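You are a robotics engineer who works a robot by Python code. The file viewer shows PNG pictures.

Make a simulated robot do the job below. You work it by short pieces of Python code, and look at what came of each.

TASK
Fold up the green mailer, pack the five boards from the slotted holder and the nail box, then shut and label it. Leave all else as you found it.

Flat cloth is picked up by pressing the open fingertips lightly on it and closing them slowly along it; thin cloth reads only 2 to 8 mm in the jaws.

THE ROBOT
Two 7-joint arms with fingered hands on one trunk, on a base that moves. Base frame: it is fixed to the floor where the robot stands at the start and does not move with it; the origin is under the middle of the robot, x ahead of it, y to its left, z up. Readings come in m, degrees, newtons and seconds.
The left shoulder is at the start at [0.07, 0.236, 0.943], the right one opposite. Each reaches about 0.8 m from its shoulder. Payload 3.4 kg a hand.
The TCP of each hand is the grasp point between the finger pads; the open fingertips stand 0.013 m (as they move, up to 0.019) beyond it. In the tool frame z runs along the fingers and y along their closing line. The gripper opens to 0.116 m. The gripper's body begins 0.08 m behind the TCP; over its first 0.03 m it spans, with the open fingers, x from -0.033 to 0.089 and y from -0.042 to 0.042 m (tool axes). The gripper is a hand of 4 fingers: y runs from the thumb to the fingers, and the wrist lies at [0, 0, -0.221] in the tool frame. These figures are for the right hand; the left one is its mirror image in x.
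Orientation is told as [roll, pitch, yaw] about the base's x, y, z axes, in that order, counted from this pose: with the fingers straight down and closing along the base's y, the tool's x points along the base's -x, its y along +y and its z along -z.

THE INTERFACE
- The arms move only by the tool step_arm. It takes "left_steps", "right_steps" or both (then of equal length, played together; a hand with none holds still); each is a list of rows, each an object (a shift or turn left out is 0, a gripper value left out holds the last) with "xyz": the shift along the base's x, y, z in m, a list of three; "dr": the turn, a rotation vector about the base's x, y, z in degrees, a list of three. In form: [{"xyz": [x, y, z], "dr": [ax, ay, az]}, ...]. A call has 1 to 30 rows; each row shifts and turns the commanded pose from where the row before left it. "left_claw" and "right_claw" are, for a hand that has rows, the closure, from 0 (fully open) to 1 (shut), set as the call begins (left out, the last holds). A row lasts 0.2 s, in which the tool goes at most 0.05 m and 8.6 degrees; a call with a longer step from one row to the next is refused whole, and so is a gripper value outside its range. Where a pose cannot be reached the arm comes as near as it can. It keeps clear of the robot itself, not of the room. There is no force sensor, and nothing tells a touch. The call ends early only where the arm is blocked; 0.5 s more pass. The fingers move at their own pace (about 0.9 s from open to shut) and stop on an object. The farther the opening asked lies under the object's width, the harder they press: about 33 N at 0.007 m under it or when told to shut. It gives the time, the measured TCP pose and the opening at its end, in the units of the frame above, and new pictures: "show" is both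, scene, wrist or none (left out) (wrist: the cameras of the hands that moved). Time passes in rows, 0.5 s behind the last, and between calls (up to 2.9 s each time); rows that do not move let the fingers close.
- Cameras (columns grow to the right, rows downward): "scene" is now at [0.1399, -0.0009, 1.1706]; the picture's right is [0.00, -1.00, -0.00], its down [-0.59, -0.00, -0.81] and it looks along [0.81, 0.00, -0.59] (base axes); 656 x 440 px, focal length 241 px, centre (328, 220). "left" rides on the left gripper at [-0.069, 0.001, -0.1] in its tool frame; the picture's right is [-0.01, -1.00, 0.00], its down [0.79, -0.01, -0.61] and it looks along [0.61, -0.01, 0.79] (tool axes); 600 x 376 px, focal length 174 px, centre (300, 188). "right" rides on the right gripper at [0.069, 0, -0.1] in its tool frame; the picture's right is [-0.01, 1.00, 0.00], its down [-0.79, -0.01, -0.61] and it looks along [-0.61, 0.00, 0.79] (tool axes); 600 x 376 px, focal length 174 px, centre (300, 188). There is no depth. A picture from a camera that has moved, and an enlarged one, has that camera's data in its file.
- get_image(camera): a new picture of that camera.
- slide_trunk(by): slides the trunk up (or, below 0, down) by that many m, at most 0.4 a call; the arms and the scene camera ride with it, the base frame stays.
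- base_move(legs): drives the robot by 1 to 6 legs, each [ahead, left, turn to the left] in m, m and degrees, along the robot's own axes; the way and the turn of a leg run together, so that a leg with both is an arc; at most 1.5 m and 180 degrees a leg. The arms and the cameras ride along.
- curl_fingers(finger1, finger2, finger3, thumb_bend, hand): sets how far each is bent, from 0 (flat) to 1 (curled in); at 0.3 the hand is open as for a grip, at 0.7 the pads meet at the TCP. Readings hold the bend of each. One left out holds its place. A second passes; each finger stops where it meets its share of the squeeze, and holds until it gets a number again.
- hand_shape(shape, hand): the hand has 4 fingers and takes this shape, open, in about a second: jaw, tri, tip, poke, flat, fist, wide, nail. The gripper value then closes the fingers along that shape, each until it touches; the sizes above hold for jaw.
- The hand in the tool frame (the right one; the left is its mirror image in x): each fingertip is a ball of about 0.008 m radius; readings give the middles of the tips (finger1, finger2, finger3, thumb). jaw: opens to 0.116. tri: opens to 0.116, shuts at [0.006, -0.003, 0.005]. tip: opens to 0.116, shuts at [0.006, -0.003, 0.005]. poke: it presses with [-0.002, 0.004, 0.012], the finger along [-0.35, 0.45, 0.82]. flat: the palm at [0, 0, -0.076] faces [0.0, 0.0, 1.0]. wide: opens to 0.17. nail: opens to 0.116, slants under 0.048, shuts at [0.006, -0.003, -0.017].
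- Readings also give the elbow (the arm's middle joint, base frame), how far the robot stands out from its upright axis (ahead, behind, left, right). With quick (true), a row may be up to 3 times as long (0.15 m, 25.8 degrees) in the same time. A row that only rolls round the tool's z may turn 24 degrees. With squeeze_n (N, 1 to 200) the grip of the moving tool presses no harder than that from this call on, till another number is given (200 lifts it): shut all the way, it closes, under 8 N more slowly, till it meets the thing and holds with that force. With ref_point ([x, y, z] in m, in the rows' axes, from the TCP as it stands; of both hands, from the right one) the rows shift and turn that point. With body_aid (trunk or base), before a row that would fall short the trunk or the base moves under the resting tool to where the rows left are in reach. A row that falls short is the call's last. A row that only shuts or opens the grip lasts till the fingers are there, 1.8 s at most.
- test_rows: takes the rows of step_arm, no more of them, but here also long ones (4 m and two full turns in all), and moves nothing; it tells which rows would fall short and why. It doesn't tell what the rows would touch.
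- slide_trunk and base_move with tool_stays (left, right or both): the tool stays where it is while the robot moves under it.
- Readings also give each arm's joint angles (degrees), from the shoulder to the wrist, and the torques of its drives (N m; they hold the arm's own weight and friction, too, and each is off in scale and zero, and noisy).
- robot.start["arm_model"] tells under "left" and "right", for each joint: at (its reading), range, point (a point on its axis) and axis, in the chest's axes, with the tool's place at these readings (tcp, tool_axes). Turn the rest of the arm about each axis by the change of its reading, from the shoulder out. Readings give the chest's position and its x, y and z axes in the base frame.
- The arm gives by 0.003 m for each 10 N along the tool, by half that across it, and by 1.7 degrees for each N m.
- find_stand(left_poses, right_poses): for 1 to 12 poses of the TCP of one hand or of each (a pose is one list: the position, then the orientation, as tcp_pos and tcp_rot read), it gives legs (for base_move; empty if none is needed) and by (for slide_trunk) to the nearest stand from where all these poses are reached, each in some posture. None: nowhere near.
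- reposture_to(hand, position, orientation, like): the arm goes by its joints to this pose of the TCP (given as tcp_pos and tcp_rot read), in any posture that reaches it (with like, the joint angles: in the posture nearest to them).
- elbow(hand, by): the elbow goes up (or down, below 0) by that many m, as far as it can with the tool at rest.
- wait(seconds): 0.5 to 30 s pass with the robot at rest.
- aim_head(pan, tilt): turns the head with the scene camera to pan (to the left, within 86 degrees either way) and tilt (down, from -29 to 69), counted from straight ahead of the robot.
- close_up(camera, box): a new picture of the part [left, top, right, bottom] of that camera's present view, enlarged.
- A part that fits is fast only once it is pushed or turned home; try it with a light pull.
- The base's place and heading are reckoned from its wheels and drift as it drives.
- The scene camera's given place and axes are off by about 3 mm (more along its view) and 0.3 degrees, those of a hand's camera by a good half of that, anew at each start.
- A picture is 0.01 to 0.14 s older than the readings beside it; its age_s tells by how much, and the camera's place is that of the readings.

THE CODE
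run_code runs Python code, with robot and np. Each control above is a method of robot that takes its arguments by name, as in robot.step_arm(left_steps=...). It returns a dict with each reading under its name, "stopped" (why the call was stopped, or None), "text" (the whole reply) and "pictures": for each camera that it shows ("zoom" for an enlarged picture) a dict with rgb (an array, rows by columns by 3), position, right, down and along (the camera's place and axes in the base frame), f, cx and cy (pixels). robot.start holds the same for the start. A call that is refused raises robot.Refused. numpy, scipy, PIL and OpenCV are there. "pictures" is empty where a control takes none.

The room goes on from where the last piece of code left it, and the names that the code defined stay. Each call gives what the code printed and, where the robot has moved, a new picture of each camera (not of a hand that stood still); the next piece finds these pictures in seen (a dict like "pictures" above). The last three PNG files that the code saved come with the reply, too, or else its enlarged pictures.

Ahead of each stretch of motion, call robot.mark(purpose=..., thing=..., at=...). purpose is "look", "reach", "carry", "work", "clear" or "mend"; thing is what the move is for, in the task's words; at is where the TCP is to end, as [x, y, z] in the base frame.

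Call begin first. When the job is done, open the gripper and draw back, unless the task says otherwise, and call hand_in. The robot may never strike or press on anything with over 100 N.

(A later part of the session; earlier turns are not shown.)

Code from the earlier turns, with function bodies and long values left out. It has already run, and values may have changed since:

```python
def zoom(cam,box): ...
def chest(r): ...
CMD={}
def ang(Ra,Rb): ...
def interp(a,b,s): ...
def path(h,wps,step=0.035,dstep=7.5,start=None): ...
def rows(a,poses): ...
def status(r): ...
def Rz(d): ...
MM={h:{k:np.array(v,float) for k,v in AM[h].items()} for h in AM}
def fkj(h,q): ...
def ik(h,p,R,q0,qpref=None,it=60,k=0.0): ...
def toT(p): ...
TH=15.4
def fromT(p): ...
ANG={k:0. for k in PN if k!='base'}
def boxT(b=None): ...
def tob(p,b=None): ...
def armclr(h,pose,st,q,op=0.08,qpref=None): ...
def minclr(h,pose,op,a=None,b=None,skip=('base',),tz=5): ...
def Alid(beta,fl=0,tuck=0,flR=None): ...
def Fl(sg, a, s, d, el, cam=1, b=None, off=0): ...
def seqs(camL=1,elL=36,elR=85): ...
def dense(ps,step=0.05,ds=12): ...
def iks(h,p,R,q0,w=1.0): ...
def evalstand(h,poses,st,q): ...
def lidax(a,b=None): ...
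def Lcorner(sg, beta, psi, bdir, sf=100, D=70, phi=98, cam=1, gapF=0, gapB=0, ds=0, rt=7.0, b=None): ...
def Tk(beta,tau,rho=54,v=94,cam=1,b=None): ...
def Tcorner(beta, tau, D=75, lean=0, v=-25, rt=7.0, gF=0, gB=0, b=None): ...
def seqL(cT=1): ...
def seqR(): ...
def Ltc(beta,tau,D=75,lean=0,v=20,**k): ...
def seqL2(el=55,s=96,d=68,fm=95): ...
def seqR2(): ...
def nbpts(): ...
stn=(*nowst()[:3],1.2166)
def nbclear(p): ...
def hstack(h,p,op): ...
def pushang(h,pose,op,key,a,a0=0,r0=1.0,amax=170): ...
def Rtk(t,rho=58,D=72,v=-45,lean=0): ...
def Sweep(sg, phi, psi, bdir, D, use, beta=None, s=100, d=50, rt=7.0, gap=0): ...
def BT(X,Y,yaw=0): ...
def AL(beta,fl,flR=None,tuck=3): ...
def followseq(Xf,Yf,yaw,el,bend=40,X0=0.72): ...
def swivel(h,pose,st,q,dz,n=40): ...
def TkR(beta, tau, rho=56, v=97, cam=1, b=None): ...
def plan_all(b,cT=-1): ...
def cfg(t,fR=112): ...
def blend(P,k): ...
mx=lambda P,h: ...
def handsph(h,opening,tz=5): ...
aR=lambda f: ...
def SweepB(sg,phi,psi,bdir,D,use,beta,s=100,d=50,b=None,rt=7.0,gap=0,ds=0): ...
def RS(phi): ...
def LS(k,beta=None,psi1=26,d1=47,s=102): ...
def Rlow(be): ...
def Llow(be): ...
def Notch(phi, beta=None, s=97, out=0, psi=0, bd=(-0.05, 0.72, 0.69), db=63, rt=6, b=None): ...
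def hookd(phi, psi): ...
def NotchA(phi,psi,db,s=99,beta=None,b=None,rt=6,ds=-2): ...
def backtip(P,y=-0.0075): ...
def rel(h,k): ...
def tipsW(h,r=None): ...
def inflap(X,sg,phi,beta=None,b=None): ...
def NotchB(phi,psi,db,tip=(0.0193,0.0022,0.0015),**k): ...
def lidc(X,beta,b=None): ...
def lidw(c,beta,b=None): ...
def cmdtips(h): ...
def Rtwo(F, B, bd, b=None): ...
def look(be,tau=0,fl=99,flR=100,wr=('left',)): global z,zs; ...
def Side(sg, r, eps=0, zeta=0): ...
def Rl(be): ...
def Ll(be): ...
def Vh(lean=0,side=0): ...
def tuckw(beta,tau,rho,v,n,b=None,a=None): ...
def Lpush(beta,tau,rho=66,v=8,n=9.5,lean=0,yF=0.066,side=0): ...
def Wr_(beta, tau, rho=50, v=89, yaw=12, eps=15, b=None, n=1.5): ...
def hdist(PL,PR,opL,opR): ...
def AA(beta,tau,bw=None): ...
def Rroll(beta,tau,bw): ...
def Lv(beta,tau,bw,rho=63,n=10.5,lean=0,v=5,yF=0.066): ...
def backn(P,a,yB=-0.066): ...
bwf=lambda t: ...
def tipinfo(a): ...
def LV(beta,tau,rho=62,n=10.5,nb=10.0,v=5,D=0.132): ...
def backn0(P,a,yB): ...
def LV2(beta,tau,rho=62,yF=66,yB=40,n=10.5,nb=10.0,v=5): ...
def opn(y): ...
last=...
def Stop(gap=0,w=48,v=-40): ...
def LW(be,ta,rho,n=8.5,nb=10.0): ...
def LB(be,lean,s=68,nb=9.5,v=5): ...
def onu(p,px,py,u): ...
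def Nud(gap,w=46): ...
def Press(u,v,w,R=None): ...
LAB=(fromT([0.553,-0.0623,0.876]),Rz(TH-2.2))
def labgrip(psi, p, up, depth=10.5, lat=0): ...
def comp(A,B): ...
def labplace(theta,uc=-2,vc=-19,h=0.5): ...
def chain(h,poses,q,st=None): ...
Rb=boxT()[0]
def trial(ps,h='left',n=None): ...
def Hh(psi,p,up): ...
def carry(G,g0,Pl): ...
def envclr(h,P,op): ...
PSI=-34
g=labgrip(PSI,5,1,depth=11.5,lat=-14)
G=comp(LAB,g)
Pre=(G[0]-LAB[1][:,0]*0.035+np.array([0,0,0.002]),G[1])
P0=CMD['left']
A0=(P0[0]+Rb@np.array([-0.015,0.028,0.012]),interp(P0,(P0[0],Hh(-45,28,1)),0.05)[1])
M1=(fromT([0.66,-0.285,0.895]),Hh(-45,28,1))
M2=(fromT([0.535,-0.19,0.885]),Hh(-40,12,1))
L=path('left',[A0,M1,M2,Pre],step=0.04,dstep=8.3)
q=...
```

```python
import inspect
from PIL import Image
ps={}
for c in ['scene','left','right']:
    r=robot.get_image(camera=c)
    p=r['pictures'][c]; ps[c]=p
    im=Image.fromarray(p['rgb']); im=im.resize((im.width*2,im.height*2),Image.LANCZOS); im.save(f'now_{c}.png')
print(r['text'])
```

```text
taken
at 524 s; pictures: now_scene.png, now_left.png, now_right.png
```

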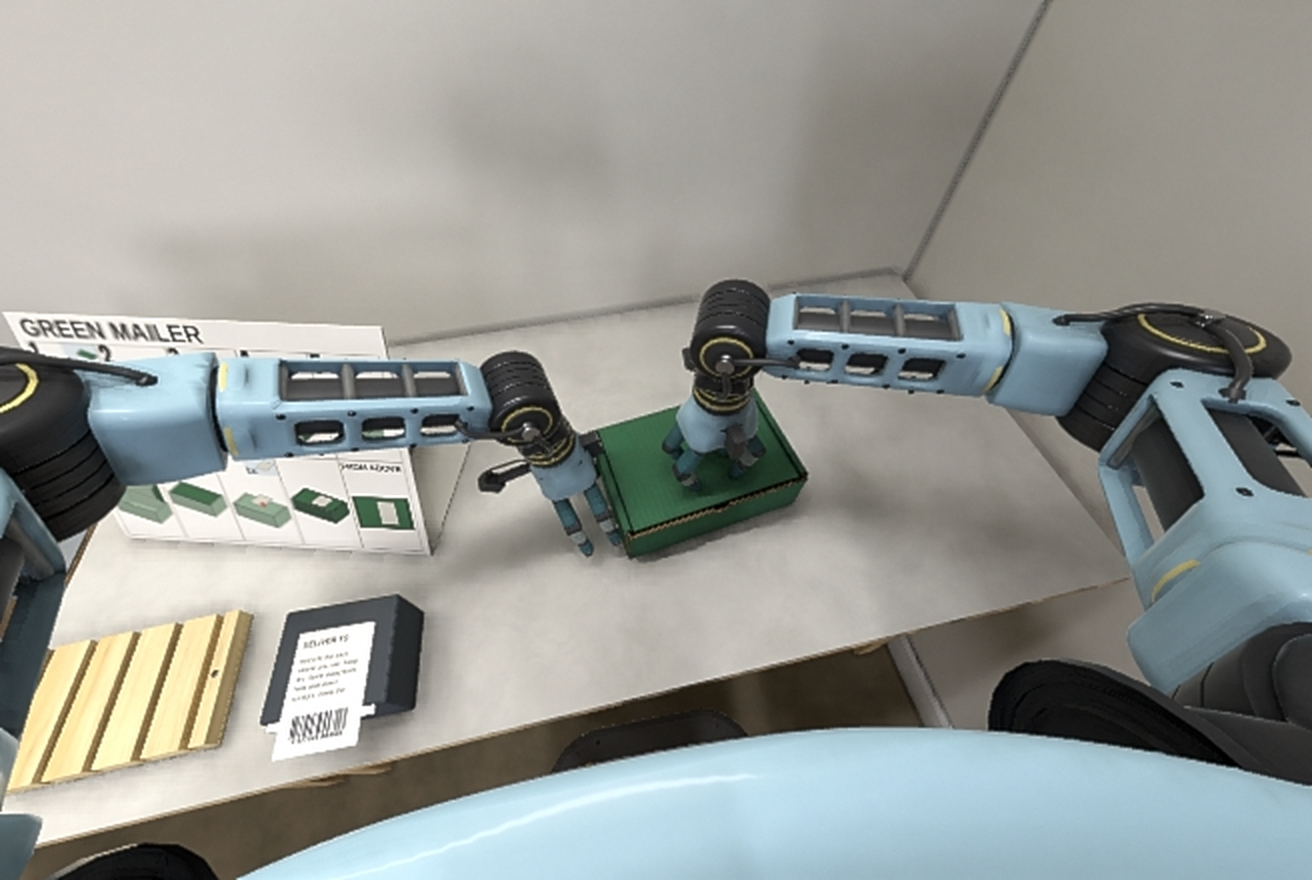

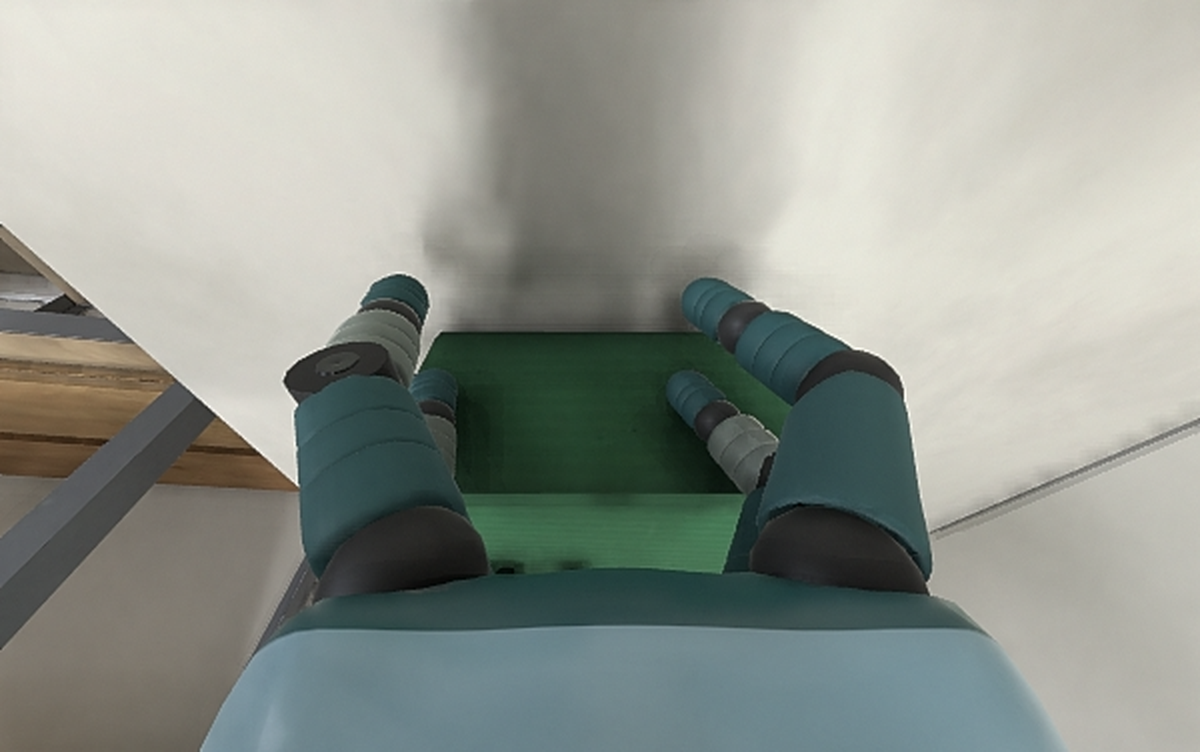

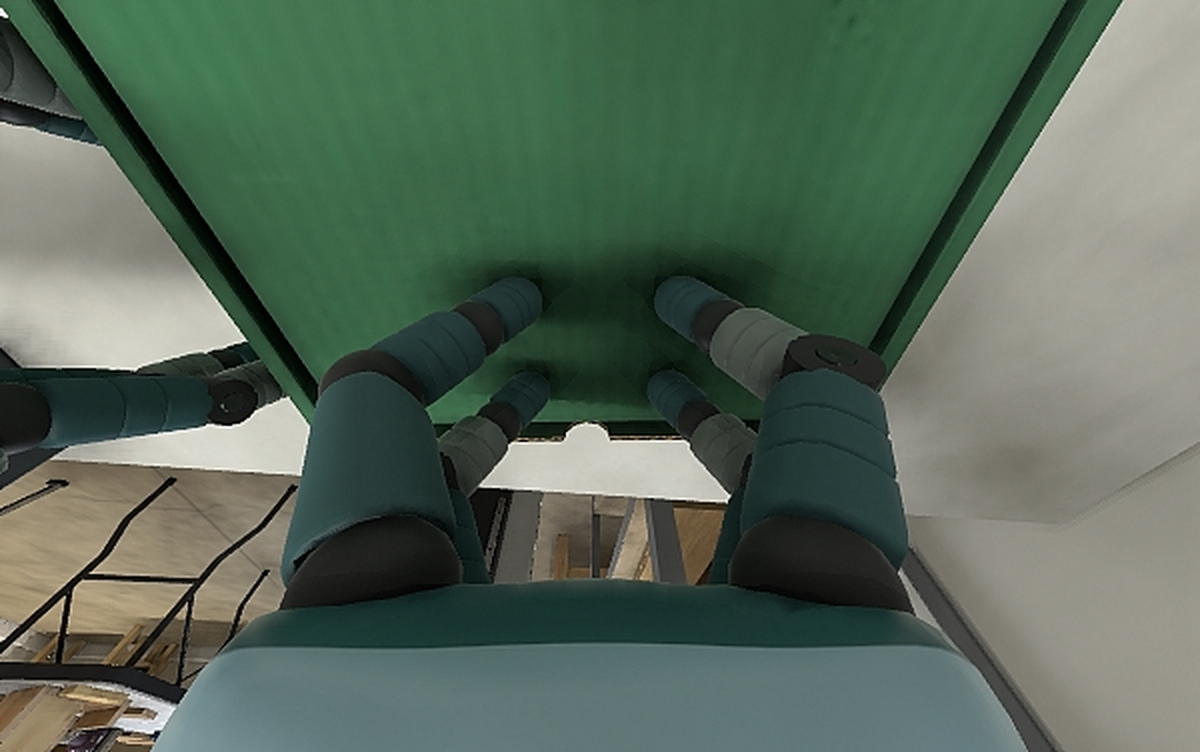

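```python
z1=zoom('scene',[115,285,225,390]); Image.fromarray(z1['rgb']).save('a.png')
z2=zoom('scene',[100,220,220,285]); Image.fromarray(z2['rgb']).save('b.png')
z3=zoom('scene',[285,185,415,290]); Image.fromarray(z3['rgb']).save('c.png')
print(z1['rgb'].shape)
print(last['text'])
```

```text
(440, 656, 3)
time: 524.1
left_tcp_pos: [0.8416, -0.1283, 0.8503]
left_tcp_rot: [0.0, 9.9, 112.5]
left_opening: 0.0826
left_shape: fingers
left_bend: [0.3, 0.3, 0.54, 0.54]
left_fingertips: [[-0.019, 0.0656, 0.0048], [0.0188, 0.0654, 0.0049], [0.0195, -0.0314, 0.0053], [-0.0179, -0.0307, 0.0048]]
left_joint angles: [88.2, 25.2, -113.5, 99.4, -95.2, 56.5, 84.9]
left_joint torques: [13.83, -0.73, 5.54, 0.37, -0.03, -0.09, -0.07]
left_elbow: [0.6712, 0.1381, 1.192]
right_tcp_pos: [0.8716, -0.2879, 0.8966]
right_tcp_rot: [0.2, -0.1, -157.3]
right_opening: 0.0361
right_shape: jaw
right_bend: [0.58, 0.57, 0.57, 0.58]
right_fingertips: [[0.0186, 0.0253, 0.0048], [-0.0186, 0.0265, 0.0045], [-0.0192, -0.0265, 0.0052], [0.019, -0.0259, 0.0045]]
right_joint angles: [74.3, 42.3, -88.9, 109.5, -104.3, 85.1, -31.9]
right_joint torques: [9.48, 0.41, 5.28, 0.97, -0.14, -0.36, -0.01]
right_elbow: [0.7952, -0.5812, 1.1548]
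right joints allow a turn about the tool's z of: [210.0, -140.0]
trunk travel left (down, up): [-0.72, 0.22]
robot x, y, heading: [0.4303, -0.2496, 13.0]
stands out: [0.522, 0.263, 0.398, 0.46]
chest position: [0.4298, -0.254, 1.213]
chest axes: [[0.9746, 0.2239, -0.0023], [-0.2239, 0.9746, 0.0003], [0.0024, 0.0002, 1.0]]
head pan, tilt: [-10.0, 55.0]
at 524 s; pictures: a.png, b.png, c.png
```

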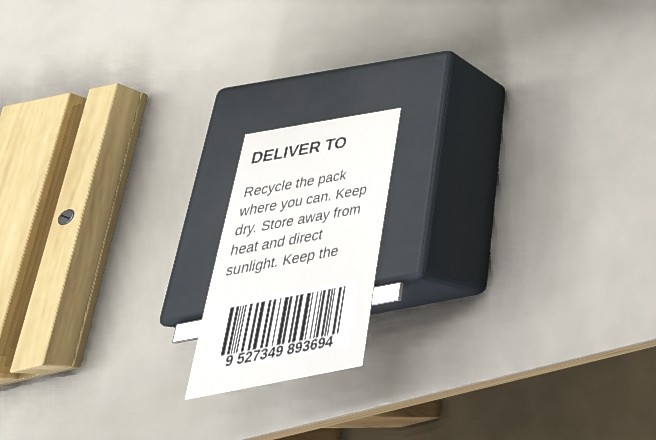

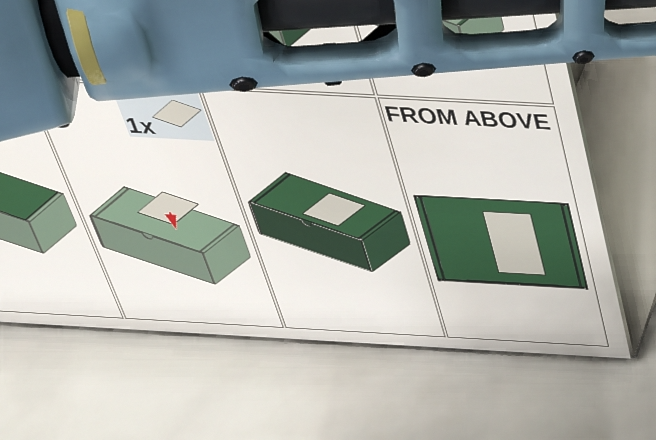

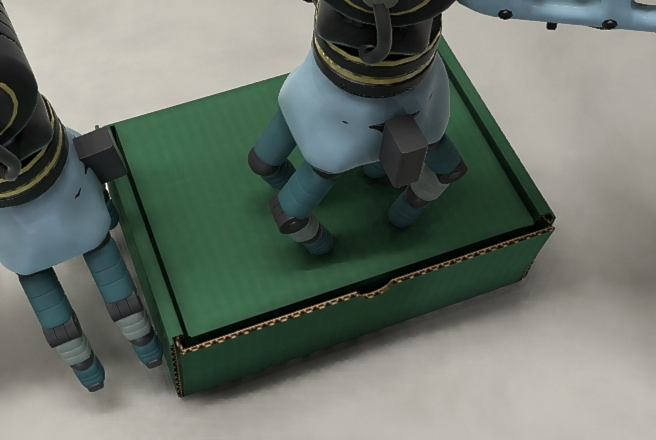

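```python
print('left tips in box', np.round([tob(t) for t in tipsW('left')],1)); print('T left', toT(CMD['left'][0]), stn)
print([ (j['range']) for j in robot.start['arm_model']['left']['joints']] if 'joints' in robot.start['arm_model']['left'] else robot.start['arm_model']['left'])
print(len(L)); 
for p in L: print(np.round(toT(p[0]),3), np.round(Rz(-TH)@p[1][:,2],2), np.round(Rz(-TH)@p[1][:,1],2))
```

```text
left tips in box [[-68.1 168.4  38.5]
 [-68.  131.2  44.9]
 [ 28.8 130.   44.6]
 [ 28.2 167.   38.7]]
T left [ 0.7805 -0.3463  0.8514] (np.float64(0.34854088990548143), np.float64(-0.35500341979183114), np.float64(-2.4000000000000004), 1.2166)
{'at': [117.62, 20.26, -75.11, 84.16, -64.34, 115.16, -16.79], 'range': [[-66.0, 170.0], [-23.0, 147.0], [-147.0, 147.0], [2.0, 144.0], [-164.0, 164.0], [-115.0, 115.0], [-172.0, 172.0]], 'point': [[0.068, 0.1702, 0.0001], [0.068, 0.2371, 0.0], [0.1361, 0.2655, 0.0358], [0.3001, 0.306, 0.1303], [0.3486, 0.2344, 0.1831], [0.4023, 0.0556, 0.2711], [0.4025, 0.0556, 0.2161]], 'axis': [[0.0, -1.0, 0.0011], [-0.4655, 0.0009, 0.8851], [-0.8303, -0.3468, -0.4363], [0.5286, -0.2419, -0.8137], [-0.2602, 0.8662, -0.4266], [0.9572, 0.2893, 0.0036], [-0.0039, 0.0004, 1.0]], 'slides': [False, False, False, False, False, False, False], 'tcp': [0.4031, 0.0555, 0.0497], 'tool_axes': [[-1.0, -0.0005, -0.0039], [-0.0005, 1.0, -0.0004], [0.0039, -0.0004, -1.0]]}
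23
[ 0.762 -0.32   0.863] [ 0.01 -0.23 -0.97] [-0.97 -0.22  0.04]
[ 0.755 -0.318  0.866] [ 0.01 -0.3  -0.95] [-0.94 -0.33  0.1 ]
[ 0.748 -0.316  0.868] [ 0.01 -0.37 -0.93] [-0.89 -0.43  0.16]
[ 0.742 -0.313  0.87 ] [ 0.02 -0.43 -0.9 ] [-0.83 -0.52  0.22]
[ 0.735 -0.311  0.872] [ 0.05 -0.49 -0.87] [-0.75 -0.59  0.29]
[ 0.728 -0.309  0.874] [ 0.08 -0.55 -0.83] [-0.66 -0.65  0.37]
[ 0.721 -0.306  0.876] [ 0.11 -0.6  -0.8 ] [-0.57 -0.69  0.44]
[ 0.714 -0.304  0.878] [ 0.16 -0.64 -0.76] [-0.47 -0.72  0.51]
[ 0.708 -0.302  0.88 ] [ 0.21 -0.67 -0.71] [-0.36 -0.73  0.58]
[ 0.701 -0.299  0.882] [ 0.26 -0.69 -0.67] [-0.25 -0.72  0.64]
[ 0.694 -0.297  0.884] [ 0.32 -0.71 -0.63] [-0.14 -0.7   0.7 ]
[ 0.687 -0.294  0.887] [ 0.38 -0.71 -0.59] [-0.03 -0.65  0.76]
[ 0.68  -0.292  0.889] [ 0.44 -0.7  -0.56] [ 0.07 -0.59  0.8 ]
[ 0.674 -0.29   0.891] [ 0.51 -0.69 -0.52] [ 0.17 -0.52  0.84]
[ 0.667 -0.287  0.893] [ 0.57 -0.66 -0.49] [ 0.25 -0.43  0.87]
[ 0.66  -0.285  0.895] [ 0.62 -0.62 -0.47] [ 0.33 -0.33  0.88]
[ 0.629 -0.261  0.893] [ 0.66 -0.63 -0.41] [ 0.29 -0.28  0.91]
[ 0.598 -0.238  0.89 ] [ 0.69 -0.63 -0.34] [ 0.25 -0.23  0.94]
[ 0.566 -0.214  0.888] [ 0.72 -0.63 -0.28] [ 0.21 -0.18  0.96]
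[ 0.535 -0.19   0.885] [ 0.75 -0.63 -0.21] [ 0.16 -0.13  0.98]
[ 0.528 -0.151  0.883] [ 0.77 -0.62 -0.17] [ 0.13 -0.11  0.99]
[ 0.521 -0.111  0.881] [ 0.79 -0.6  -0.13] [ 0.1  -0.08  0.99]
[ 0.514 -0.072  0.878] [ 0.8  -0.59 -0.09] [ 0.07 -0.05  1.  ]
at 524 s; pictures: none, as the robot has not moved
```

```python
def chain(psi,p,dz,theta=24,depth=11.5,lat=0,uc=-2,vc=-19):
    g=labgrip(psi,p,1,depth=depth,lat=lat); G=comp(LAB,g); Pre=(G[0]-LAB[1][:,0]*0.035,G[1])
    S0=(CMD['left'][0]+[0,0,dz],CMD['left'][1])
    M1=(fromT([0.67,-0.29,0.915]),Hh(-42,28,1)); M2=(fromT([0.535,-0.19,0.89]),interp(M1,Pre,0.6)[1])
    A=path('left',[M1,M2,Pre],start=S0)
    Pl=comp(labplace(theta,uc,vc),g)
    B=path('left',[G],start=Pre)+path('left',carry(G,g,Pl),start=G)
    return S0,A,B,g,G,Pre,Pl
def low(ps,dz): return [(p[0]-[0,0,dz],p[1]) for p in ps]
for dz in (0.07,0.12,0.18):
    for psi in (-8,-12,-16,-22,-30):
        S0,A,B,g,G,Pre,Pl=chain(psi,5,dz)
        print(dz,psi,len(A),len(B),trial(low(A+B,dz))[:200])
```

```text
0.07 -8 27 18 left hand would fall short: row 28 (row 28: the arm would meet the robot's body; short by 0.008 m and 1.0 degrees; another posture of the arm reaches the last pose; with body_aid the robot looks for a
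0.07 -12 27 18 left hand would fall short: row 29 (row 29: the arm would meet the robot's body; short by 0.019 m and 1.0 degrees; another posture of the arm reaches the last pose; with body_aid the robot looks for a
0.07 -16 27 18 left hand would fall short: row 29 (row 29: the arm would meet the robot's body; short by 0.008 m and 1.0 degrees; another posture of the arm reaches the last pose; with body_aid the robot looks for a
0.07 -22 27 18 left hand would fall short: row 30 (row 30: the arm would meet the robot's body; short by 0.025 m and 1.0 degrees; another posture of the arm reaches the last pose; with body_aid the robot looks for a
0.07 -30 27 18 every row is in reach
0.12 -8 27 18 left hand would fall short: row 28 (row 28: the arm would meet the robot's body; short by 0.041 m and 3.0 degrees; the last pose is in reach with the trunk moved by -0.05 m; with body_aid the robot lo
0.12 -12 27 18 left hand would fall short: row 28 (row 28: the arm would meet the robot's body; short by 0.031 m and 2.0 degrees; another posture of the arm reaches the last pose; with body_aid the robot looks for a
0.12 -16 27 18 left hand would fall short: row 29 (row 29: the arm would meet the robot's body; short by 0.029 m and 2.0 degrees; another posture of the arm reaches the last pose; with body_aid the robot looks for a
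0.12 -22 27 18 left hand would fall short: row 29 (row 29: the arm would meet the robot's body; short by 0.02 m and 1.0 degrees; another posture of the arm reaches the last pose; with body_aid the robot looks for a 
0.12 -30 27 18 left hand would fall short: row 30 (row 30: the arm would meet the robot's body; short by 0.018 m and 1.0 degrees; another posture of the arm reaches the last pose; with body_aid the robot looks for a
0.18 -8 27 18 left hand would fall short: row 28, 30 (row 28: the arm would meet the robot's body; short by 0.03 m and 2.0 degrees; the last pose is in reach with the trunk moved by -0.15 m; with body_aid the robot
0.18 -12 27 18 left hand would fall short: row 28, 30 (row 28: the arm would meet the robot's body; short by 0.019 m and 1.0 degrees; the last pose is in reach with the trunk moved by -0.1 m; with body_aid the robot
0.18 -16 27 18 left hand would fall short: row 29 (row 29: the arm would meet the robot's body; short by 0.029 m and 2.0 degrees; the last pose is in reach with the trunk moved by -0.05 m; with body_aid the robot lo
0.18 -22 27 18 left hand would fall short: row 29 (row 29: the arm would meet the robot's body; short by 0.009 m and 1.0 degrees; another posture of the arm reaches the last pose; with body_aid the robot looks for a
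0.18 -30 27 18 every row is in reach
at 524 s; pictures: scene
```

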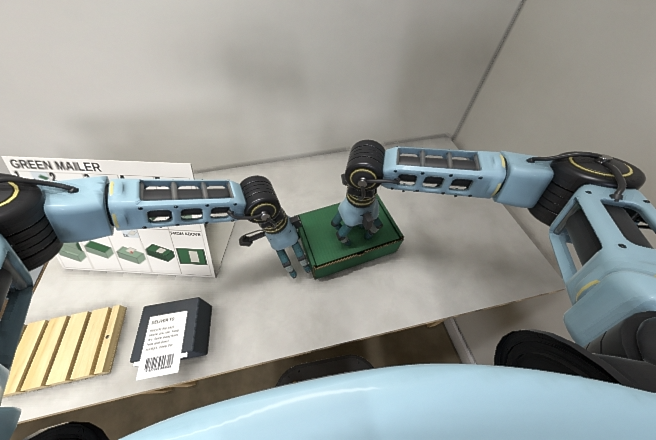

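```python
DZ=0.07
S0,A,B,g,G,Pre,Pl=chain(-34,5,DZ,lat=-14)
print(trial(low(A+B,DZ))); print(trial(low(A,DZ)))
st=(stn[0],stn[1],stn[2],chest(last)[0][2]+DZ); q=np.array(last['left_joint angles'])
for i,p in enumerate(A+B):
    op=0.03 if i<len(A)+1 else 0.0
    q,e,o,ws,E,W=armclr('left',p,st,q,op=0.08 if i<8 else op)
    ec=envclr('left',p,0.08 if i<8 else op)
    print(i,np.round(toT(p[0]),3),np.round(q),'e%.3f'%e,o,'ws%.2f'%ws,minclr('left',p,0.08 if i<4 else op),ec['disp'],ec['bar'],ec['table'][0])
for w in (150,125,100,92):
    print(w,hdist(Pl,Press(46,-19,w),0.0,0.036),hdist(Pl,Press(46,-19,w),0.03,0.036))
```

```text
every row is in reach
every row is in reach
0 [ 0.774 -0.343  0.921] [  87.   28. -113.  101.  -95.   54.   90.] e0.000 [0.114 0.519] ws0.41 (24.5, 'roL:f2tip') (174, 'cam') (235, 'cam') 101
1 [ 0.768 -0.34   0.921] [  86.   32. -112.  104.  -96.   50.   95.] e0.000 [0.119 0.509] ws0.40 (27.3, 'roL:f2tip') (163, 'cam') (220, 'cam') 98
2 [ 0.762 -0.337  0.92 ] [  85.   35. -112.  107.  -97.   47.  101.] e0.000 [0.113 0.499] ws0.39 (30.4, 'roL:f2tip') (151, 'cam') (205, 'cam') 94
3 [ 0.756 -0.334  0.92 ] [  83.   39. -112.  109.  -99.   43.  106.] e0.000 [0.109 0.491] ws0.38 (33.7, 'roL:f2tip') (141, 'cam') (192, 'cam') 90
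4 [ 0.75  -0.331  0.92 ] [  82.   43. -112.  112. -102.   39.  113.] e0.000 [0.107 0.485] ws0.37 (35.1, 'roL:f2tip') (134, 'cam') (178, 'cam') 87
5 [ 0.744 -0.328  0.919] [  80.   46. -112.  115. -105.   35.  120.] e0.000 [0.107 0.48 ] ws0.36 (38.4, 'roL:f2tip') (129, 'cam') (165, 'cam') 83
6 [ 0.738 -0.324  0.919] [  77.   50. -112.  117. -110.   32.  127.] e0.000 [0.108 0.477] ws0.35 (42.0, 'roL:f2tip') (125, 'cam') (154, 'cam') 80
7 [ 0.731 -0.321  0.919] [  74.   53. -111.  120. -116.   28.  136.] e0.000 [0.107 0.476] ws0.34 (45.9, 'roL:f2tip') (122, 'cam') (145, 'cam') 76
8 [ 0.725 -0.318  0.918] [  69.   56. -109.  122. -124.   26.  146.] e0.000 [0.114 0.476] ws0.33 (49.6, 'owL:f1tip') (121, 'cam') (138, 'cam') 86
9 [ 0.719 -0.315  0.918] [  63.   59. -105.  124. -134.   24.  157.] e0.000 [0.115 0.478] ws0.32 (51.3, 'owL:f1tip') (119, 'body') (134, 'cam') 85
10 [ 0.713 -0.312  0.917] [  55.   62.  -99.  126. -144.   23.  168.] e0.000 [0.118 0.483] ws0.31 (53.7, 'owL:f1tip') (114, 'body') (133, 'cam') 84
11 [ 0.707 -0.309  0.917] [  35.   64.  -82.  128. -149.   24.  171.] e0.000 [0.122 0.499] ws0.31 (56.4, 'owL:f1tip') (110, 'body') (131, 'body') 83
12 [ 0.701 -0.306  0.917] [  13.   62.  -62.  129. -152.   25.  171.] e0.000 [0.127 0.526] ws0.30 (59.7, 'owL:f1tip') (106, 'body') (122, 'body') 83
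13 [ 0.695 -0.303  0.916] [  -6.   58.  -46.  130. -156.   25.  171.] e0.000 [0.134 0.559] ws0.30 (63.2, 'owL:f1tip') (101, 'body') (116, 'body') 82
14 [ 0.688 -0.299  0.916] [ -19.   53.  -36.  131. -158.   24.  171.] e0.000 [0.142 0.588] ws0.29 (67.2, 'owL:f1tip') (95, 'body') (109, 'wrist') 82
15 [ 0.682 -0.296  0.916] [ -29.   46.  -29.  132. -161.   23.  171.] e0.000 [0.15  0.614] ws0.29 (71.4, 'owL:f1tip') (90, 'body') (104, 'wrist') 83
16 [ 0.676 -0.293  0.915] [ -37.   40.  -24.  133. -163.   22.  171.] e0.000 [0.158 0.635] ws0.29 (76.0, 'owL:f1tip') (87, 'body') (96, 'body') 82
17 [ 0.67  -0.29   0.915] [ -43.   32.  -21.  133. -163.   20.  169.] e0.000 [0.164 0.648] ws0.28 (80.9, 'owL:f1tip') (85, 'body') (93, 'body') 82
18 [ 0.643 -0.27   0.91 ] [ -52.   36.  -18.  132. -163.    8.  169.] e0.000 [0.169 0.648] ws0.29 (107.9, 'owL:f1tip') (65, 'body') (71, 'body') 74
19 [ 0.616 -0.25   0.905] [ -59.   39.  -15.  130. -162.   -3.  168.] e0.000 [0.177 0.648] ws0.30 (138.1, 'owL:f1tip') (51, 'body') (57, 'body') 66
20 [ 0.589 -0.23   0.9  ] [ -65.   42.  -14.  127. -163.  -15.  168.] e0.000 [0.189 0.649] ws0.31 (169.9, 'feL:f1tip') (47, 'f3prox') (51, 'body') 59
21 [ 0.562 -0.21   0.895] [ -65.   51.  -18.  123. -147.  -29.  155.] e0.014 [0.205 0.652] ws0.33 (202.2, 'feL:f1tip') (49, 'f3mid') (51, 'f3prox') 52
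22 [ 0.535 -0.19   0.89 ] [ -65.   58.  -26.  117. -141.  -43.  151.] e0.000 [0.225 0.657] ws0.35 (235.2, 'feL:f1tip') (53, 'f3mid') (55, 'f3mid') 53
23 [ 0.53  -0.161  0.887] [ -65.   61.  -26.  112. -142.  -51.  155.] e0.000 [0.227 0.641] ws0.37 (260.7, 'feL:f1tip') (38, 'f3tip') (37, 'f3tip') 50
24 [ 0.525 -0.131  0.883] [ -65.   62.  -26.  107. -143.  -58.  160.] e0.000 [0.232 0.626] ws0.39 (287.3, 'feL:f1tip') (38, 'f3tip') (30, 'f3tip') 48
25 [ 0.52  -0.102  0.88 ] [ -64.   62.  -27.  101. -145.  -65.  164.] e0.000 [0.24  0.612] ws0.41 (314.6, 'feL:f1tip') (42, 'f3tip') (35, 'f3tip') 46
26 [ 0.514 -0.072  0.876] [ -62.   62.  -27.   94. -147.  -72.  169.] e0.000 [0.251 0.6  ] ws0.44 (342.4, 'feL:f1tip') (47, 'f3tip') (40, 'f3tip') 45
27 [ 0.549 -0.073  0.876] [ -59.   63.  -26.   96. -145.  -68.  171.] e0.000 [0.218 0.573] ws0.43 (323.2, 'owL:f1tip') (12, 'f3tip') (11, 'f3tip') 27
28 [ 0.539 -0.073  0.898] [ -65.   69.  -25.  101. -140.  -70.  166.] e0.000 [0.237 0.582] ws0.41 (330.0, 'owL:f1tip') (25, 'f3tip') (17, 'f3tip') 57
29 [ 0.554 -0.101  0.901] [ -64.   68.  -25.  106. -139.  -64.  163.] e0.000 [0.217 0.588] ws0.39 (297.8, 'owL:f1tip') (14, 'f3tip') (8, 'f3mid') 55
30 [ 0.569 -0.13   0.903] [ -62.   66.  -26.  111. -137.  -57.  161.] e0.000 [0.199 0.596] ws0.37 (265.8, 'owL:f1tip') (6, 'f3mid') (1, 'f3mid') 57
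31 [ 0.585 -0.158  0.905] [ -59.   62.  -26.  115. -136.  -50.  158.] e0.000 [0.185 0.606] ws0.36 (233.8, 'owL:f1tip') (1, 'f3mid') (2, 'f3mid') 59
32 [ 0.6   -0.186  0.907] [ -56.   58.  -27.  118. -135.  -42.  155.] e0.000 [0.175 0.618] ws0.35 (202.0, 'owL:f1tip') (12, 'f3prox') (17, 'f3prox') 62
33 [ 0.615 -0.215  0.909] [ -52.   53.  -28.  120. -133.  -35.  151.] e0.000 [0.169 0.631] ws0.34 (170.4, 'owL:f1tip') (30, 'body') (32, 'body') 65
34 [ 0.63  -0.243  0.911] [ -49.   46.  -28.  122. -131.  -27.  147.] e0.000 [0.168 0.645] ws0.33 (138.9, 'owL:thtip') (45, 'body') (49, 'body') 67
35 [ 0.645 -0.272  0.913] [ -47.   38.  -29.  122. -130.  -19.  141.] e0.000 [0.172 0.66 ] ws0.33 (107.5, 'owL:thtip') (63, 'brk') (68, 'brk') 70
36 [ 0.66  -0.3    0.915] [ -45.   29.  -28.  122. -129.  -11.  135.] e0.000 [0.181 0.677] ws0.33 (76.7, 'owL:thtip') (81, 'brk') (88, 'brk') 72
37 [ 0.671 -0.331  0.921] [ -46.   15.  -26.  123. -129.   -1.  128.] e0.000 [0.198 0.699] ws0.33 (50.6, 'owL:thtip') (107, 'wrist') (109, 'wrist') 79
38 [ 0.683 -0.361  0.927] [ -48.    1.  -25.  122. -134.    9.  123.] e0.000 [0.218 0.722] ws0.33 (34.9, 'fw:thtip') (129, 'wrist') (133, 'wrist') 87
39 [ 0.694 -0.392  0.933] [ -49.  -11.  -25.  121. -141.   15.  120.] e0.000 [0.235 0.745] ws0.34 (22.9, 'roL:f3mid') (155, 'wrist') (161, 'wrist') 94
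40 [ 0.705 -0.422  0.939] [ -50.  -22.  -27.  118. -148.   18.  119.] e0.000 [0.249 0.747] ws0.35 (24.0, 'roL:f3mid') (184, 'wrist') (191, 'wrist') 101
41 [ 0.716 -0.453  0.945] [ -48.  -22.  -30.  115. -163.   18.  132.] e0.030 [0.265 0.747] ws0.36 (29.4, 'fw:f3mid') (215, 'wrist') (223, 'wrist') 108
42 [ 0.728 -0.483  0.951] [ -50.  -22.  -31.  112. -163.   20.  130.] e0.089 [0.284 0.747] ws0.38 (33.9, 'fw:f3prox') (247, 'wrist') (256, 'wrist') 116
43 [ 0.739 -0.514  0.957] [ -52.  -22.  -32.  110. -163.   22.  129.] e0.147 [0.304 0.747] ws0.40 (39.5, 'fw:f3prox') (280, 'wrist') (289, 'wrist') 123
44 [ 0.751 -0.532  0.937] [ -45.  -22.  -27.  103. -163.   19.  130.] e0.159 [0.31  0.747] ws0.43 (18.5, 'lid:f3prox') (286, 'wrist') (296, 'wrist') 103
150 70 62
125 69 64
100 63 58
92 59 54
at 524 s; pictures: scene
```

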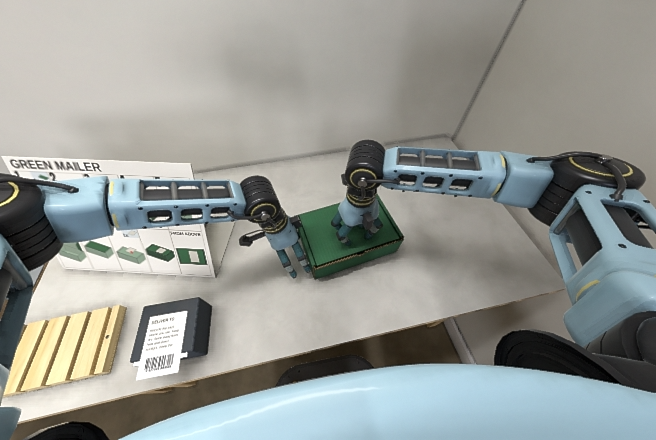

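```python
def rawtest(ps,h='left'):
    if len(ps)>30:
        idx=np.unique(np.round(np.linspace(0,len(ps)-1,30)).astype(int)); ps=[ps[i] for i in idx]
    return robot.test_rows(**{h+'_steps':rows(CMD[h],ps)})
t=rawtest(low(A,DZ)); print([k for k in t.keys()]); print(t['text'][:900])
lo,hi=MM['left']['range'].T
def fam(pose,st,n=300,h='left',seed=0):
    rng=np.random.default_rng(seed); c=np.r_[fromT([st[0],st[1],0])[:2],st[3]]; C=Rz(TH+st[2]); out=[]
    for _ in range(n):
        q,e,pts=ik(h,C.T@(pose[0]-c),C.T@pose[1],rng.uniform(lo,hi))
        if e<1e-3: out.append((q,toT(c+C@pts[3])))
    return out
for nm,P in (('G',G),('Pl',Pl)):
    F=fam(P,st,150); F.sort(key=lambda x:(x[0][5]>0,x[0][0]))
    print(nm,len(F))
    for q_,E in F[::max(1,len(F)//18)]: print('  ',np.round(q_),np.round(E,2))
```

```text
['stopped', 'text', 'every row is in reach', 'left fingertips at the last pose, as now bent (base frame)', 'pictures']
every row is in reach
left fingertips at the last pose, as now bent (base frame): [[0.518, 0.046, 0.871], [0.532, 0.081, 0.871], [0.524, 0.084, 0.775], [0.51, 0.05, 0.775]]
G 57
   [ -63.   16.   18.   96.  150.  -66. -143.] [ 0.21 -0.03  1.14]
   [ -54.   -3.   35.   96.  125.  -79. -128.] [ 0.22 -0.11  1.1 ]
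   [ -32.  -22.   63.   96.   99. -103. -118.] [ 0.3  -0.19  1.05]
   [   5.   74. -107.   96. -119.  -84.  156.] [0.44 0.13 1.18]
   [  36.   67. -146.   96. -108.  -94.  151.] [0.49 0.12 1.17]
   [  36.   67. -146.   96. -108.  -94.  151.] [0.49 0.12 1.17]
   [ 126.  113.  146.   96. -140.  -70.  167.] [0.35 0.13 1.19]
   [ 145.  107.  120.   96. -130.  -76.  161.] [0.39 0.14 1.19]
   [-62.  60. -21.  96.  31.  66.  -6.] [0.32 0.12 1.19]
   [-57.   2.  30.  96. -49.  75.  49.] [ 0.21 -0.09  1.11]
   [-33.  73. -62.  96.  50.  76. -19.] [0.39 0.14 1.19]
   [-25.  74. -71.  96.  53.  78. -20.] [0.4  0.14 1.19]
   [-10.  75. -90.  96.  57.  81. -23.] [0.42 0.14 1.19]
   [  35.   67. -145.   96.   72.   94.  -29.] [0.49 0.12 1.17]
   [  36.   67. -146.   96.   72.   94.  -29.] [0.49 0.12 1.17]
   [126. 113. 146.  96.  40.  70. -12.] [0.35 0.13 1.19]
   [126. 113. 146.  96.  40.  70. -12.] [0.35 0.13 1.19]
   [135. 109. 133.  96.  46.  73. -16.] [0.37 0.13 1.19]
   [157. 105. 106.  96.  54.  78. -21.] [0.41 0.14 1.19]
Pl 41
   [-24. -22. -41.  96. -44. -26.  28.] [ 0.34 -0.24  1.05]
   [-24. -22. -41.  96. -44. -26.  28.] [ 0.34 -0.24  1.05]
   [-24. -22. -41.  96. -44. -26.  28.] [ 0.34 -0.24  1.05]
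   [-24. -22. -41.  96. -44. -26.  28.] [ 0.34 -0.24  1.05]
   [-14. -12. -49.  96. -47. -35.  46.] [ 0.38 -0.2   1.02]
   [  2.  -2. -62.  96. -43. -47.  63.] [ 0.45 -0.16  1.01]
   [  6.   1. -66.  96. -42. -50.  68.] [ 0.47 -0.15  1.01]
   [ 22.   5. -81.  96. -35. -60.  83.] [ 0.54 -0.13  1.03]
   [ 29.   6. -87.  96. -32. -63.  89.] [ 0.56 -0.13  1.04]
   [ 35.   6. -92.  96. -28. -66.  94.] [ 0.58 -0.13  1.06]
   [  50.    4. -106.   96.  -19.  -72.  108.] [ 0.63 -0.14  1.1 ]
   [  62.   -1. -117.   96.  -11.  -75.  119.] [ 0.66 -0.16  1.15]
   [  76.   -9. -128.   96.   -1.  -76.  134.] [ 0.68 -0.2   1.2 ]
   [  88.  -20. -138.   96.   10.  -75.  149.] [ 0.67 -0.24  1.25]
   [ -24.  -22.  -41.   96.  136.   26. -152.] [ 0.34 -0.24  1.05]
   [ -14.  -13.  -49.   96.  133.   35. -135.] [ 0.38 -0.2   1.02]
   [   5.   -0.  -65.   96.  138.   50. -113.] [ 0.46 -0.15  1.01]
   [  20.    5.  -78.   96.  144.   58. -100.] [ 0.52 -0.13  1.03]
   [  46.    5. -102.   96.  158.   70.  -77.] [ 0.62 -0.13  1.09]
   [  54.    3. -109.   96.  163.   73.  -69.] [ 0.64 -0.15  1.11]
   [  54.    3. -109.   96.  163.   73.  -69.] [ 0.64 -0.15  1.11]
at 524 s; pictures: scene
```

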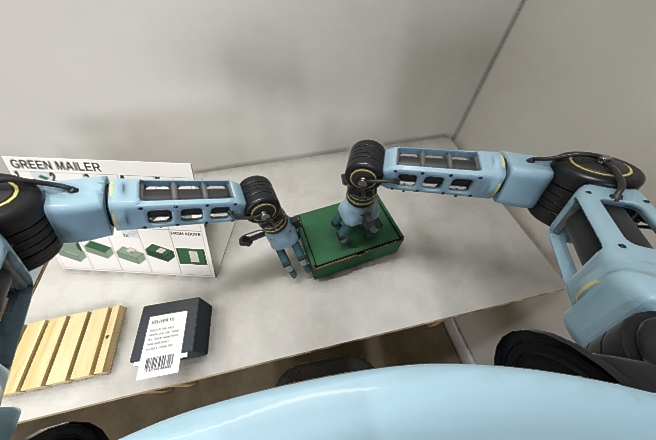

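```python
c_=np.r_[fromT([st[0],st[1],0])[:2],st[3]]; C_=Rz(TH+st[2])
def FK(q):
    P,R_,pts,J=fkj('left',q); return (c_+C_@P,C_@R_)
def IK(P,q0,qp=None): return ik('left',C_.T@(P[0]-c_),C_.T@P[1],q0,qpref=qp)[:2]
q0,e0=IK(S0,last['left_joint angles']); print(np.round(q0),e0)
qP,e1=IK(Pre,[20,70,-120,96,-113,-85,153]); print(np.round(qP),e1)
for s in np.linspace(0,1,15):
    q=q0+(qP-q0)*s; p=FK(q); ec=envclr('left',p,0.06)
    print('%.2f'%s,np.round(toT(p[0]),3),np.round(Rz(-TH)@p[1][:,2],2),np.round(Rz(-TH)@p[1][:,1],2),minclr('left',p,0.06)[0],ec['disp'],ec['table'][0],armclr('left',p,st,q)[2])
```

```text
[  88.   24. -113.   98.  -95.   57.   85.] 4.027044692631047e-07
[  14.   71. -124.   94. -116.  -92.  151.] 5.75841081935356e-09
0.00 [ 0.781 -0.346  0.921] [ 0.02 -0.17 -0.98] [-0.99 -0.13  0.  ] 22.1 (186, 'cam') 105 [0.111 0.531]
0.07 [ 0.774 -0.355  0.892] [ 0.01 -0.32 -0.95] [-0.96 -0.26  0.08] -3.4 (153, 'cam') 70 [0.109 0.513]
0.14 [ 0.766 -0.359  0.866] [ 0.02 -0.45 -0.89] [-0.91 -0.38  0.17] -8.7 (124, 'cam') 39 [0.098 0.498]
0.21 [ 0.756 -0.359  0.845] [ 0.05 -0.56 -0.83] [-0.83 -0.48  0.28] -9.4 (104, 'cam') 12 [0.085 0.487]
0.29 [ 0.746 -0.353  0.826] [ 0.09 -0.65 -0.75] [-0.74 -0.55  0.39] -8.7 (91, 'wrist') -8 [0.079 0.479]
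0.36 [ 0.733 -0.342  0.812] [ 0.15 -0.72 -0.67] [-0.63 -0.59  0.49] -3.0 (47, 'wrist') -10 [0.081 0.476]
0.43 [ 0.719 -0.326  0.8  ] [ 0.23 -0.77 -0.6 ] [-0.52 -0.61  0.6 ] 16.7 (9, 'wrist') -11 [0.083 0.475]
0.50 [ 0.702 -0.304  0.793] [ 0.3  -0.8  -0.52] [-0.4  -0.6   0.69] 42.8 (-22, 'wrist') -11 [0.083 0.478]
0.57 [ 0.682 -0.279  0.789] [ 0.39 -0.81 -0.45] [-0.29 -0.57  0.77] 74.6 (-42, 'wrist') -13 [0.088 0.484]
0.64 [ 0.659 -0.25   0.79 ] [ 0.47 -0.8  -0.38] [-0.19 -0.51  0.84] 112.4 (-38, 'wrist') -13 [0.104 0.493]
0.71 [ 0.634 -0.217  0.796] [ 0.55 -0.77 -0.32] [-0.11 -0.44  0.89] 153.8 (-11, 'brk') -11 [0.121 0.503]
0.79 [ 0.606 -0.182  0.808] [ 0.62 -0.74 -0.25] [-0.04 -0.35  0.93] 196.8 (-8, 'f3prox') -11 [0.14  0.514]
0.86 [ 0.576 -0.146  0.825] [ 0.69 -0.69 -0.2 ] [ 0.02 -0.26  0.97] 243.1 (-1, 'f2mid') -11 [0.17  0.526]
0.93 [ 0.545 -0.109  0.848] [ 0.75 -0.64 -0.14] [ 0.05 -0.16  0.99] 291.3 (14, 'f2tip') -1 [0.208 0.539]
1.00 [ 0.514 -0.072  0.876] [ 0.8  -0.59 -0.09] [ 0.07 -0.05  1.  ] 342.1 (48, 'f3tip') 33 [0.25  0.551]
at 524 s; pictures: none, as the robot has not moved
```

```python
from scipy.optimize import least_squares
from scipy.interpolate import CubicSpline
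kn=np.array([0,0.3,0.6,0.82,1.0])
WP=np.array([S0[0],fromT([0.715,-0.335,0.925]),fromT([0.61,-0.28,0.915]),fromT([0.53,-0.185,0.892]),Pre[0]])
cs=CubicSpline(kn,WP,bc_type='natural')
def jpath(n,q0,qP,cs):
    out=[];Q=[];qprev=q0
    for s in np.linspace(0,1,n+1)[1:]:
        ql=q0+(qP-q0)*s; Wt=np.array([1,1,1,0.6,3,2,3])/100
        r=least_squares(lambda q:np.r_[(FK(q)[0]-cs(s))*1000,(q-ql)*Wt],np.clip(qprev,lo+4,hi-4),bounds=(lo+3,hi-3)); qprev=r.x; Q.append(r.x); out.append(FK(r.x))
    return out,Q
A2,Q2=jpath(20,q0,qP,cs); A2[-1]=Pre
pv=S0
for p,q in zip(A2,Q2):
    ec=envclr('left',p,0.06)
    print(np.round(toT(p[0]),3),np.round(q),'d %.3f %.1f'%(np.linalg.norm(p[0]-pv[0]),ang(p[1],pv[1])),np.round(Rz(-TH)@p[1][:,2],2),minclr('left',p,0.06)[0],ec['disp'],ec['table'][0],armclr('left',p,st,q)[2]); pv=p
print(trial(low(A2,DZ))); print(trial(low(A2+B,DZ)))
```

```text
[ 0.771 -0.346  0.922] [  87.   30. -114.  103.  -96.   50.   88.] d 0.010 8.3 [ 0.02 -0.29 -0.96] 25.5 (169, 'cam') 102 [0.113 0.514]
[ 0.761 -0.345  0.923] [  86.   36. -114.  107.  -97.   43.   91.] d 0.010 8.9 [ 0.03 -0.4  -0.91] 29.0 (151, 'cam') 99 [0.117 0.5  ]
[ 0.751 -0.343  0.924] [  83.   41. -114.  111.  -98.   35.   95.] d 0.010 9.4 [ 0.04 -0.51 -0.86] 32.8 (132, 'cam') 95 [0.118 0.489]
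[ 0.74  -0.341  0.924] [  80.   46. -114.  114.  -99.   28.   98.] d 0.011 9.7 [ 0.06 -0.61 -0.79] 37.1 (118, 'cam') 91 [0.118 0.481]
[ 0.728 -0.339  0.925] [  77.   51. -115.  117. -100.   20.  101.] d 0.012 9.8 [ 0.08 -0.7  -0.71] 41.6 (107, 'cam') 88 [0.12  0.477]
[ 0.715 -0.335  0.925] [  73.   55. -115.  119. -101.   12.  105.] d 0.014 9.8 [ 0.12 -0.77 -0.63] 47.4 (100, 'cam') 84 [0.125 0.476]
[ 0.701 -0.33   0.925] [  68.   59. -115.  121. -102.    4.  108.] d 0.015 9.7 [ 0.16 -0.82 -0.55] 54.5 (95, 'cam') 80 [0.128 0.478]
[ 0.685 -0.324  0.924] [  63.   62. -116.  122. -103.   -4.  111.] d 0.017 9.5 [ 0.21 -0.85 -0.48] 63.3 (92, 'cam') 77 [0.132 0.483]
[ 0.668 -0.316  0.923] [  59.   65. -117.  123. -104.  -11.  115.] d 0.019 9.3 [ 0.27 -0.87 -0.41] 73.9 (82, 'body') 74 [0.139 0.489]
[ 0.65  -0.306  0.921] [  54.   67. -118.  124. -105.  -19.  118.] d 0.021 9.0 [ 0.33 -0.88 -0.35] 87.3 (68, 'wrist') 71 [0.149 0.496]
[ 0.63  -0.294  0.919] [  49.   69. -120.  124. -107.  -27.  121.] d 0.023 8.8 [ 0.39 -0.87 -0.3 ] 106.4 (57, 'wrist') 68 [0.162 0.504]
[ 0.61  -0.28   0.915] [  44.   70. -121.  124. -108.  -35.  125.] d 0.025 8.4 [ 0.45 -0.85 -0.27] 130.0 (47, 'body') 63 [0.178 0.511]
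[ 0.589 -0.263  0.91 ] [  38.   71. -123.  124. -109.  -43.  128.] d 0.027 7.9 [ 0.51 -0.82 -0.25] 152.5 (43, 'body') 58 [0.191 0.519]
[ 0.568 -0.243  0.905] [  34.   72. -124.  122. -110.  -50.  131.] d 0.029 7.2 [ 0.57 -0.79 -0.23] 178.2 (49, 'body') 55 [0.202 0.526]
[ 0.55  -0.221  0.9  ] [  29.   73. -125.  120. -111.  -57.  135.] d 0.030 6.2 [ 0.62 -0.75 -0.23] 206.3 (56, 'f3prox') 50 [0.214 0.533]
[ 0.535 -0.196  0.894] [  25.   73. -126.  117. -112.  -65.  138.] d 0.030 5.2 [ 0.67 -0.71 -0.22] 233.8 (57, 'f3mid') 46 [0.224 0.538]
[ 0.524 -0.168  0.889] [  21.   73. -126.  113. -113.  -72.  141.] d 0.030 4.2 [ 0.72 -0.66 -0.2 ] 259.7 (49, 'f3tip') 42 [0.232 0.543]
[ 0.519 -0.137  0.885] [  18.   72. -126.  108. -114.  -79.  145.] d 0.031 3.5 [ 0.76 -0.63 -0.17] 286.2 (47, 'f3tip') 39 [0.237 0.547]
[ 0.516 -0.105  0.88 ] [  16.   72. -125.  101. -115.  -86.  148.] d 0.033 3.3 [ 0.79 -0.6  -0.13] 313.6 (49, 'f3tip') 36 [0.243 0.549]
[ 0.514 -0.072  0.876] [  14.   71. -124.   94. -116.  -92.  151.] d 0.033 3.4 [ 0.8  -0.59 -0.09] 342.1 (48, 'f3tip') 33 [0.25  0.551]
every row is in reach
every row is in reach
at 524 s; pictures: scene
```

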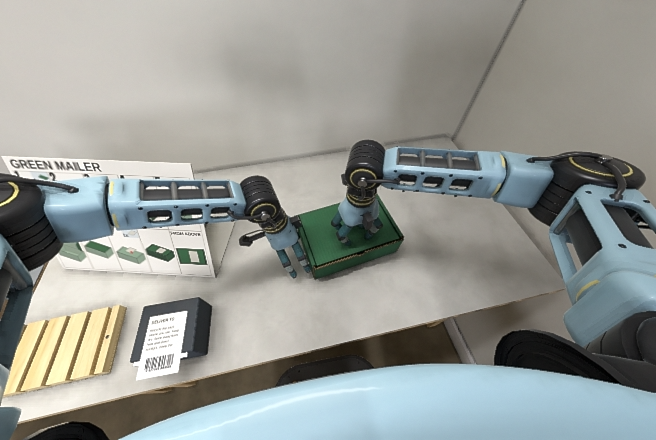

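```python
robot.mark(purpose='clear',thing='green mailer',at=[float(x) for x in CMD['right'][0]+[0,0,DZ]])
z0=last['chest position'][2]
last=robot.slide_trunk(by=DZ)
for h in CMD: CMD[h]=(CMD[h][0]+np.array([0,0,DZ]),CMD[h][1])
status(last)
z3=zoom('scene',[285,185,415,290]); Image.fromarray(z3['rgb']).save('c.png')
look(-0.8,0,wr=('right',))
```

```text
t 525.6 stopped None
left [ 0.8428 -0.1288  0.918 ] [0.0, 9.8, 112.5] err mm [-1.7 -2.2 -3.4] deg 0.4 open 0.0826 elb [0.672, 0.1406, 1.2633] q [87.4, 25.2, -113.0, 99.2, -95.8, 56.8, 85.0]
right [ 0.8713 -0.2867  0.9655] [-0.1, -0.3, -157.3] err mm [-1.4  0.1 -1.8] deg 0.3 open 0.0358 elb [0.7923, -0.5784, 1.2223] q [73.8, 42.3, -89.0, 109.5, -104.5, 84.8, -32.0]
chest [0.4312, -0.2545, 1.2839]
at 526 s; pictures: scene, right, left, c.png, a.png, b.png
```

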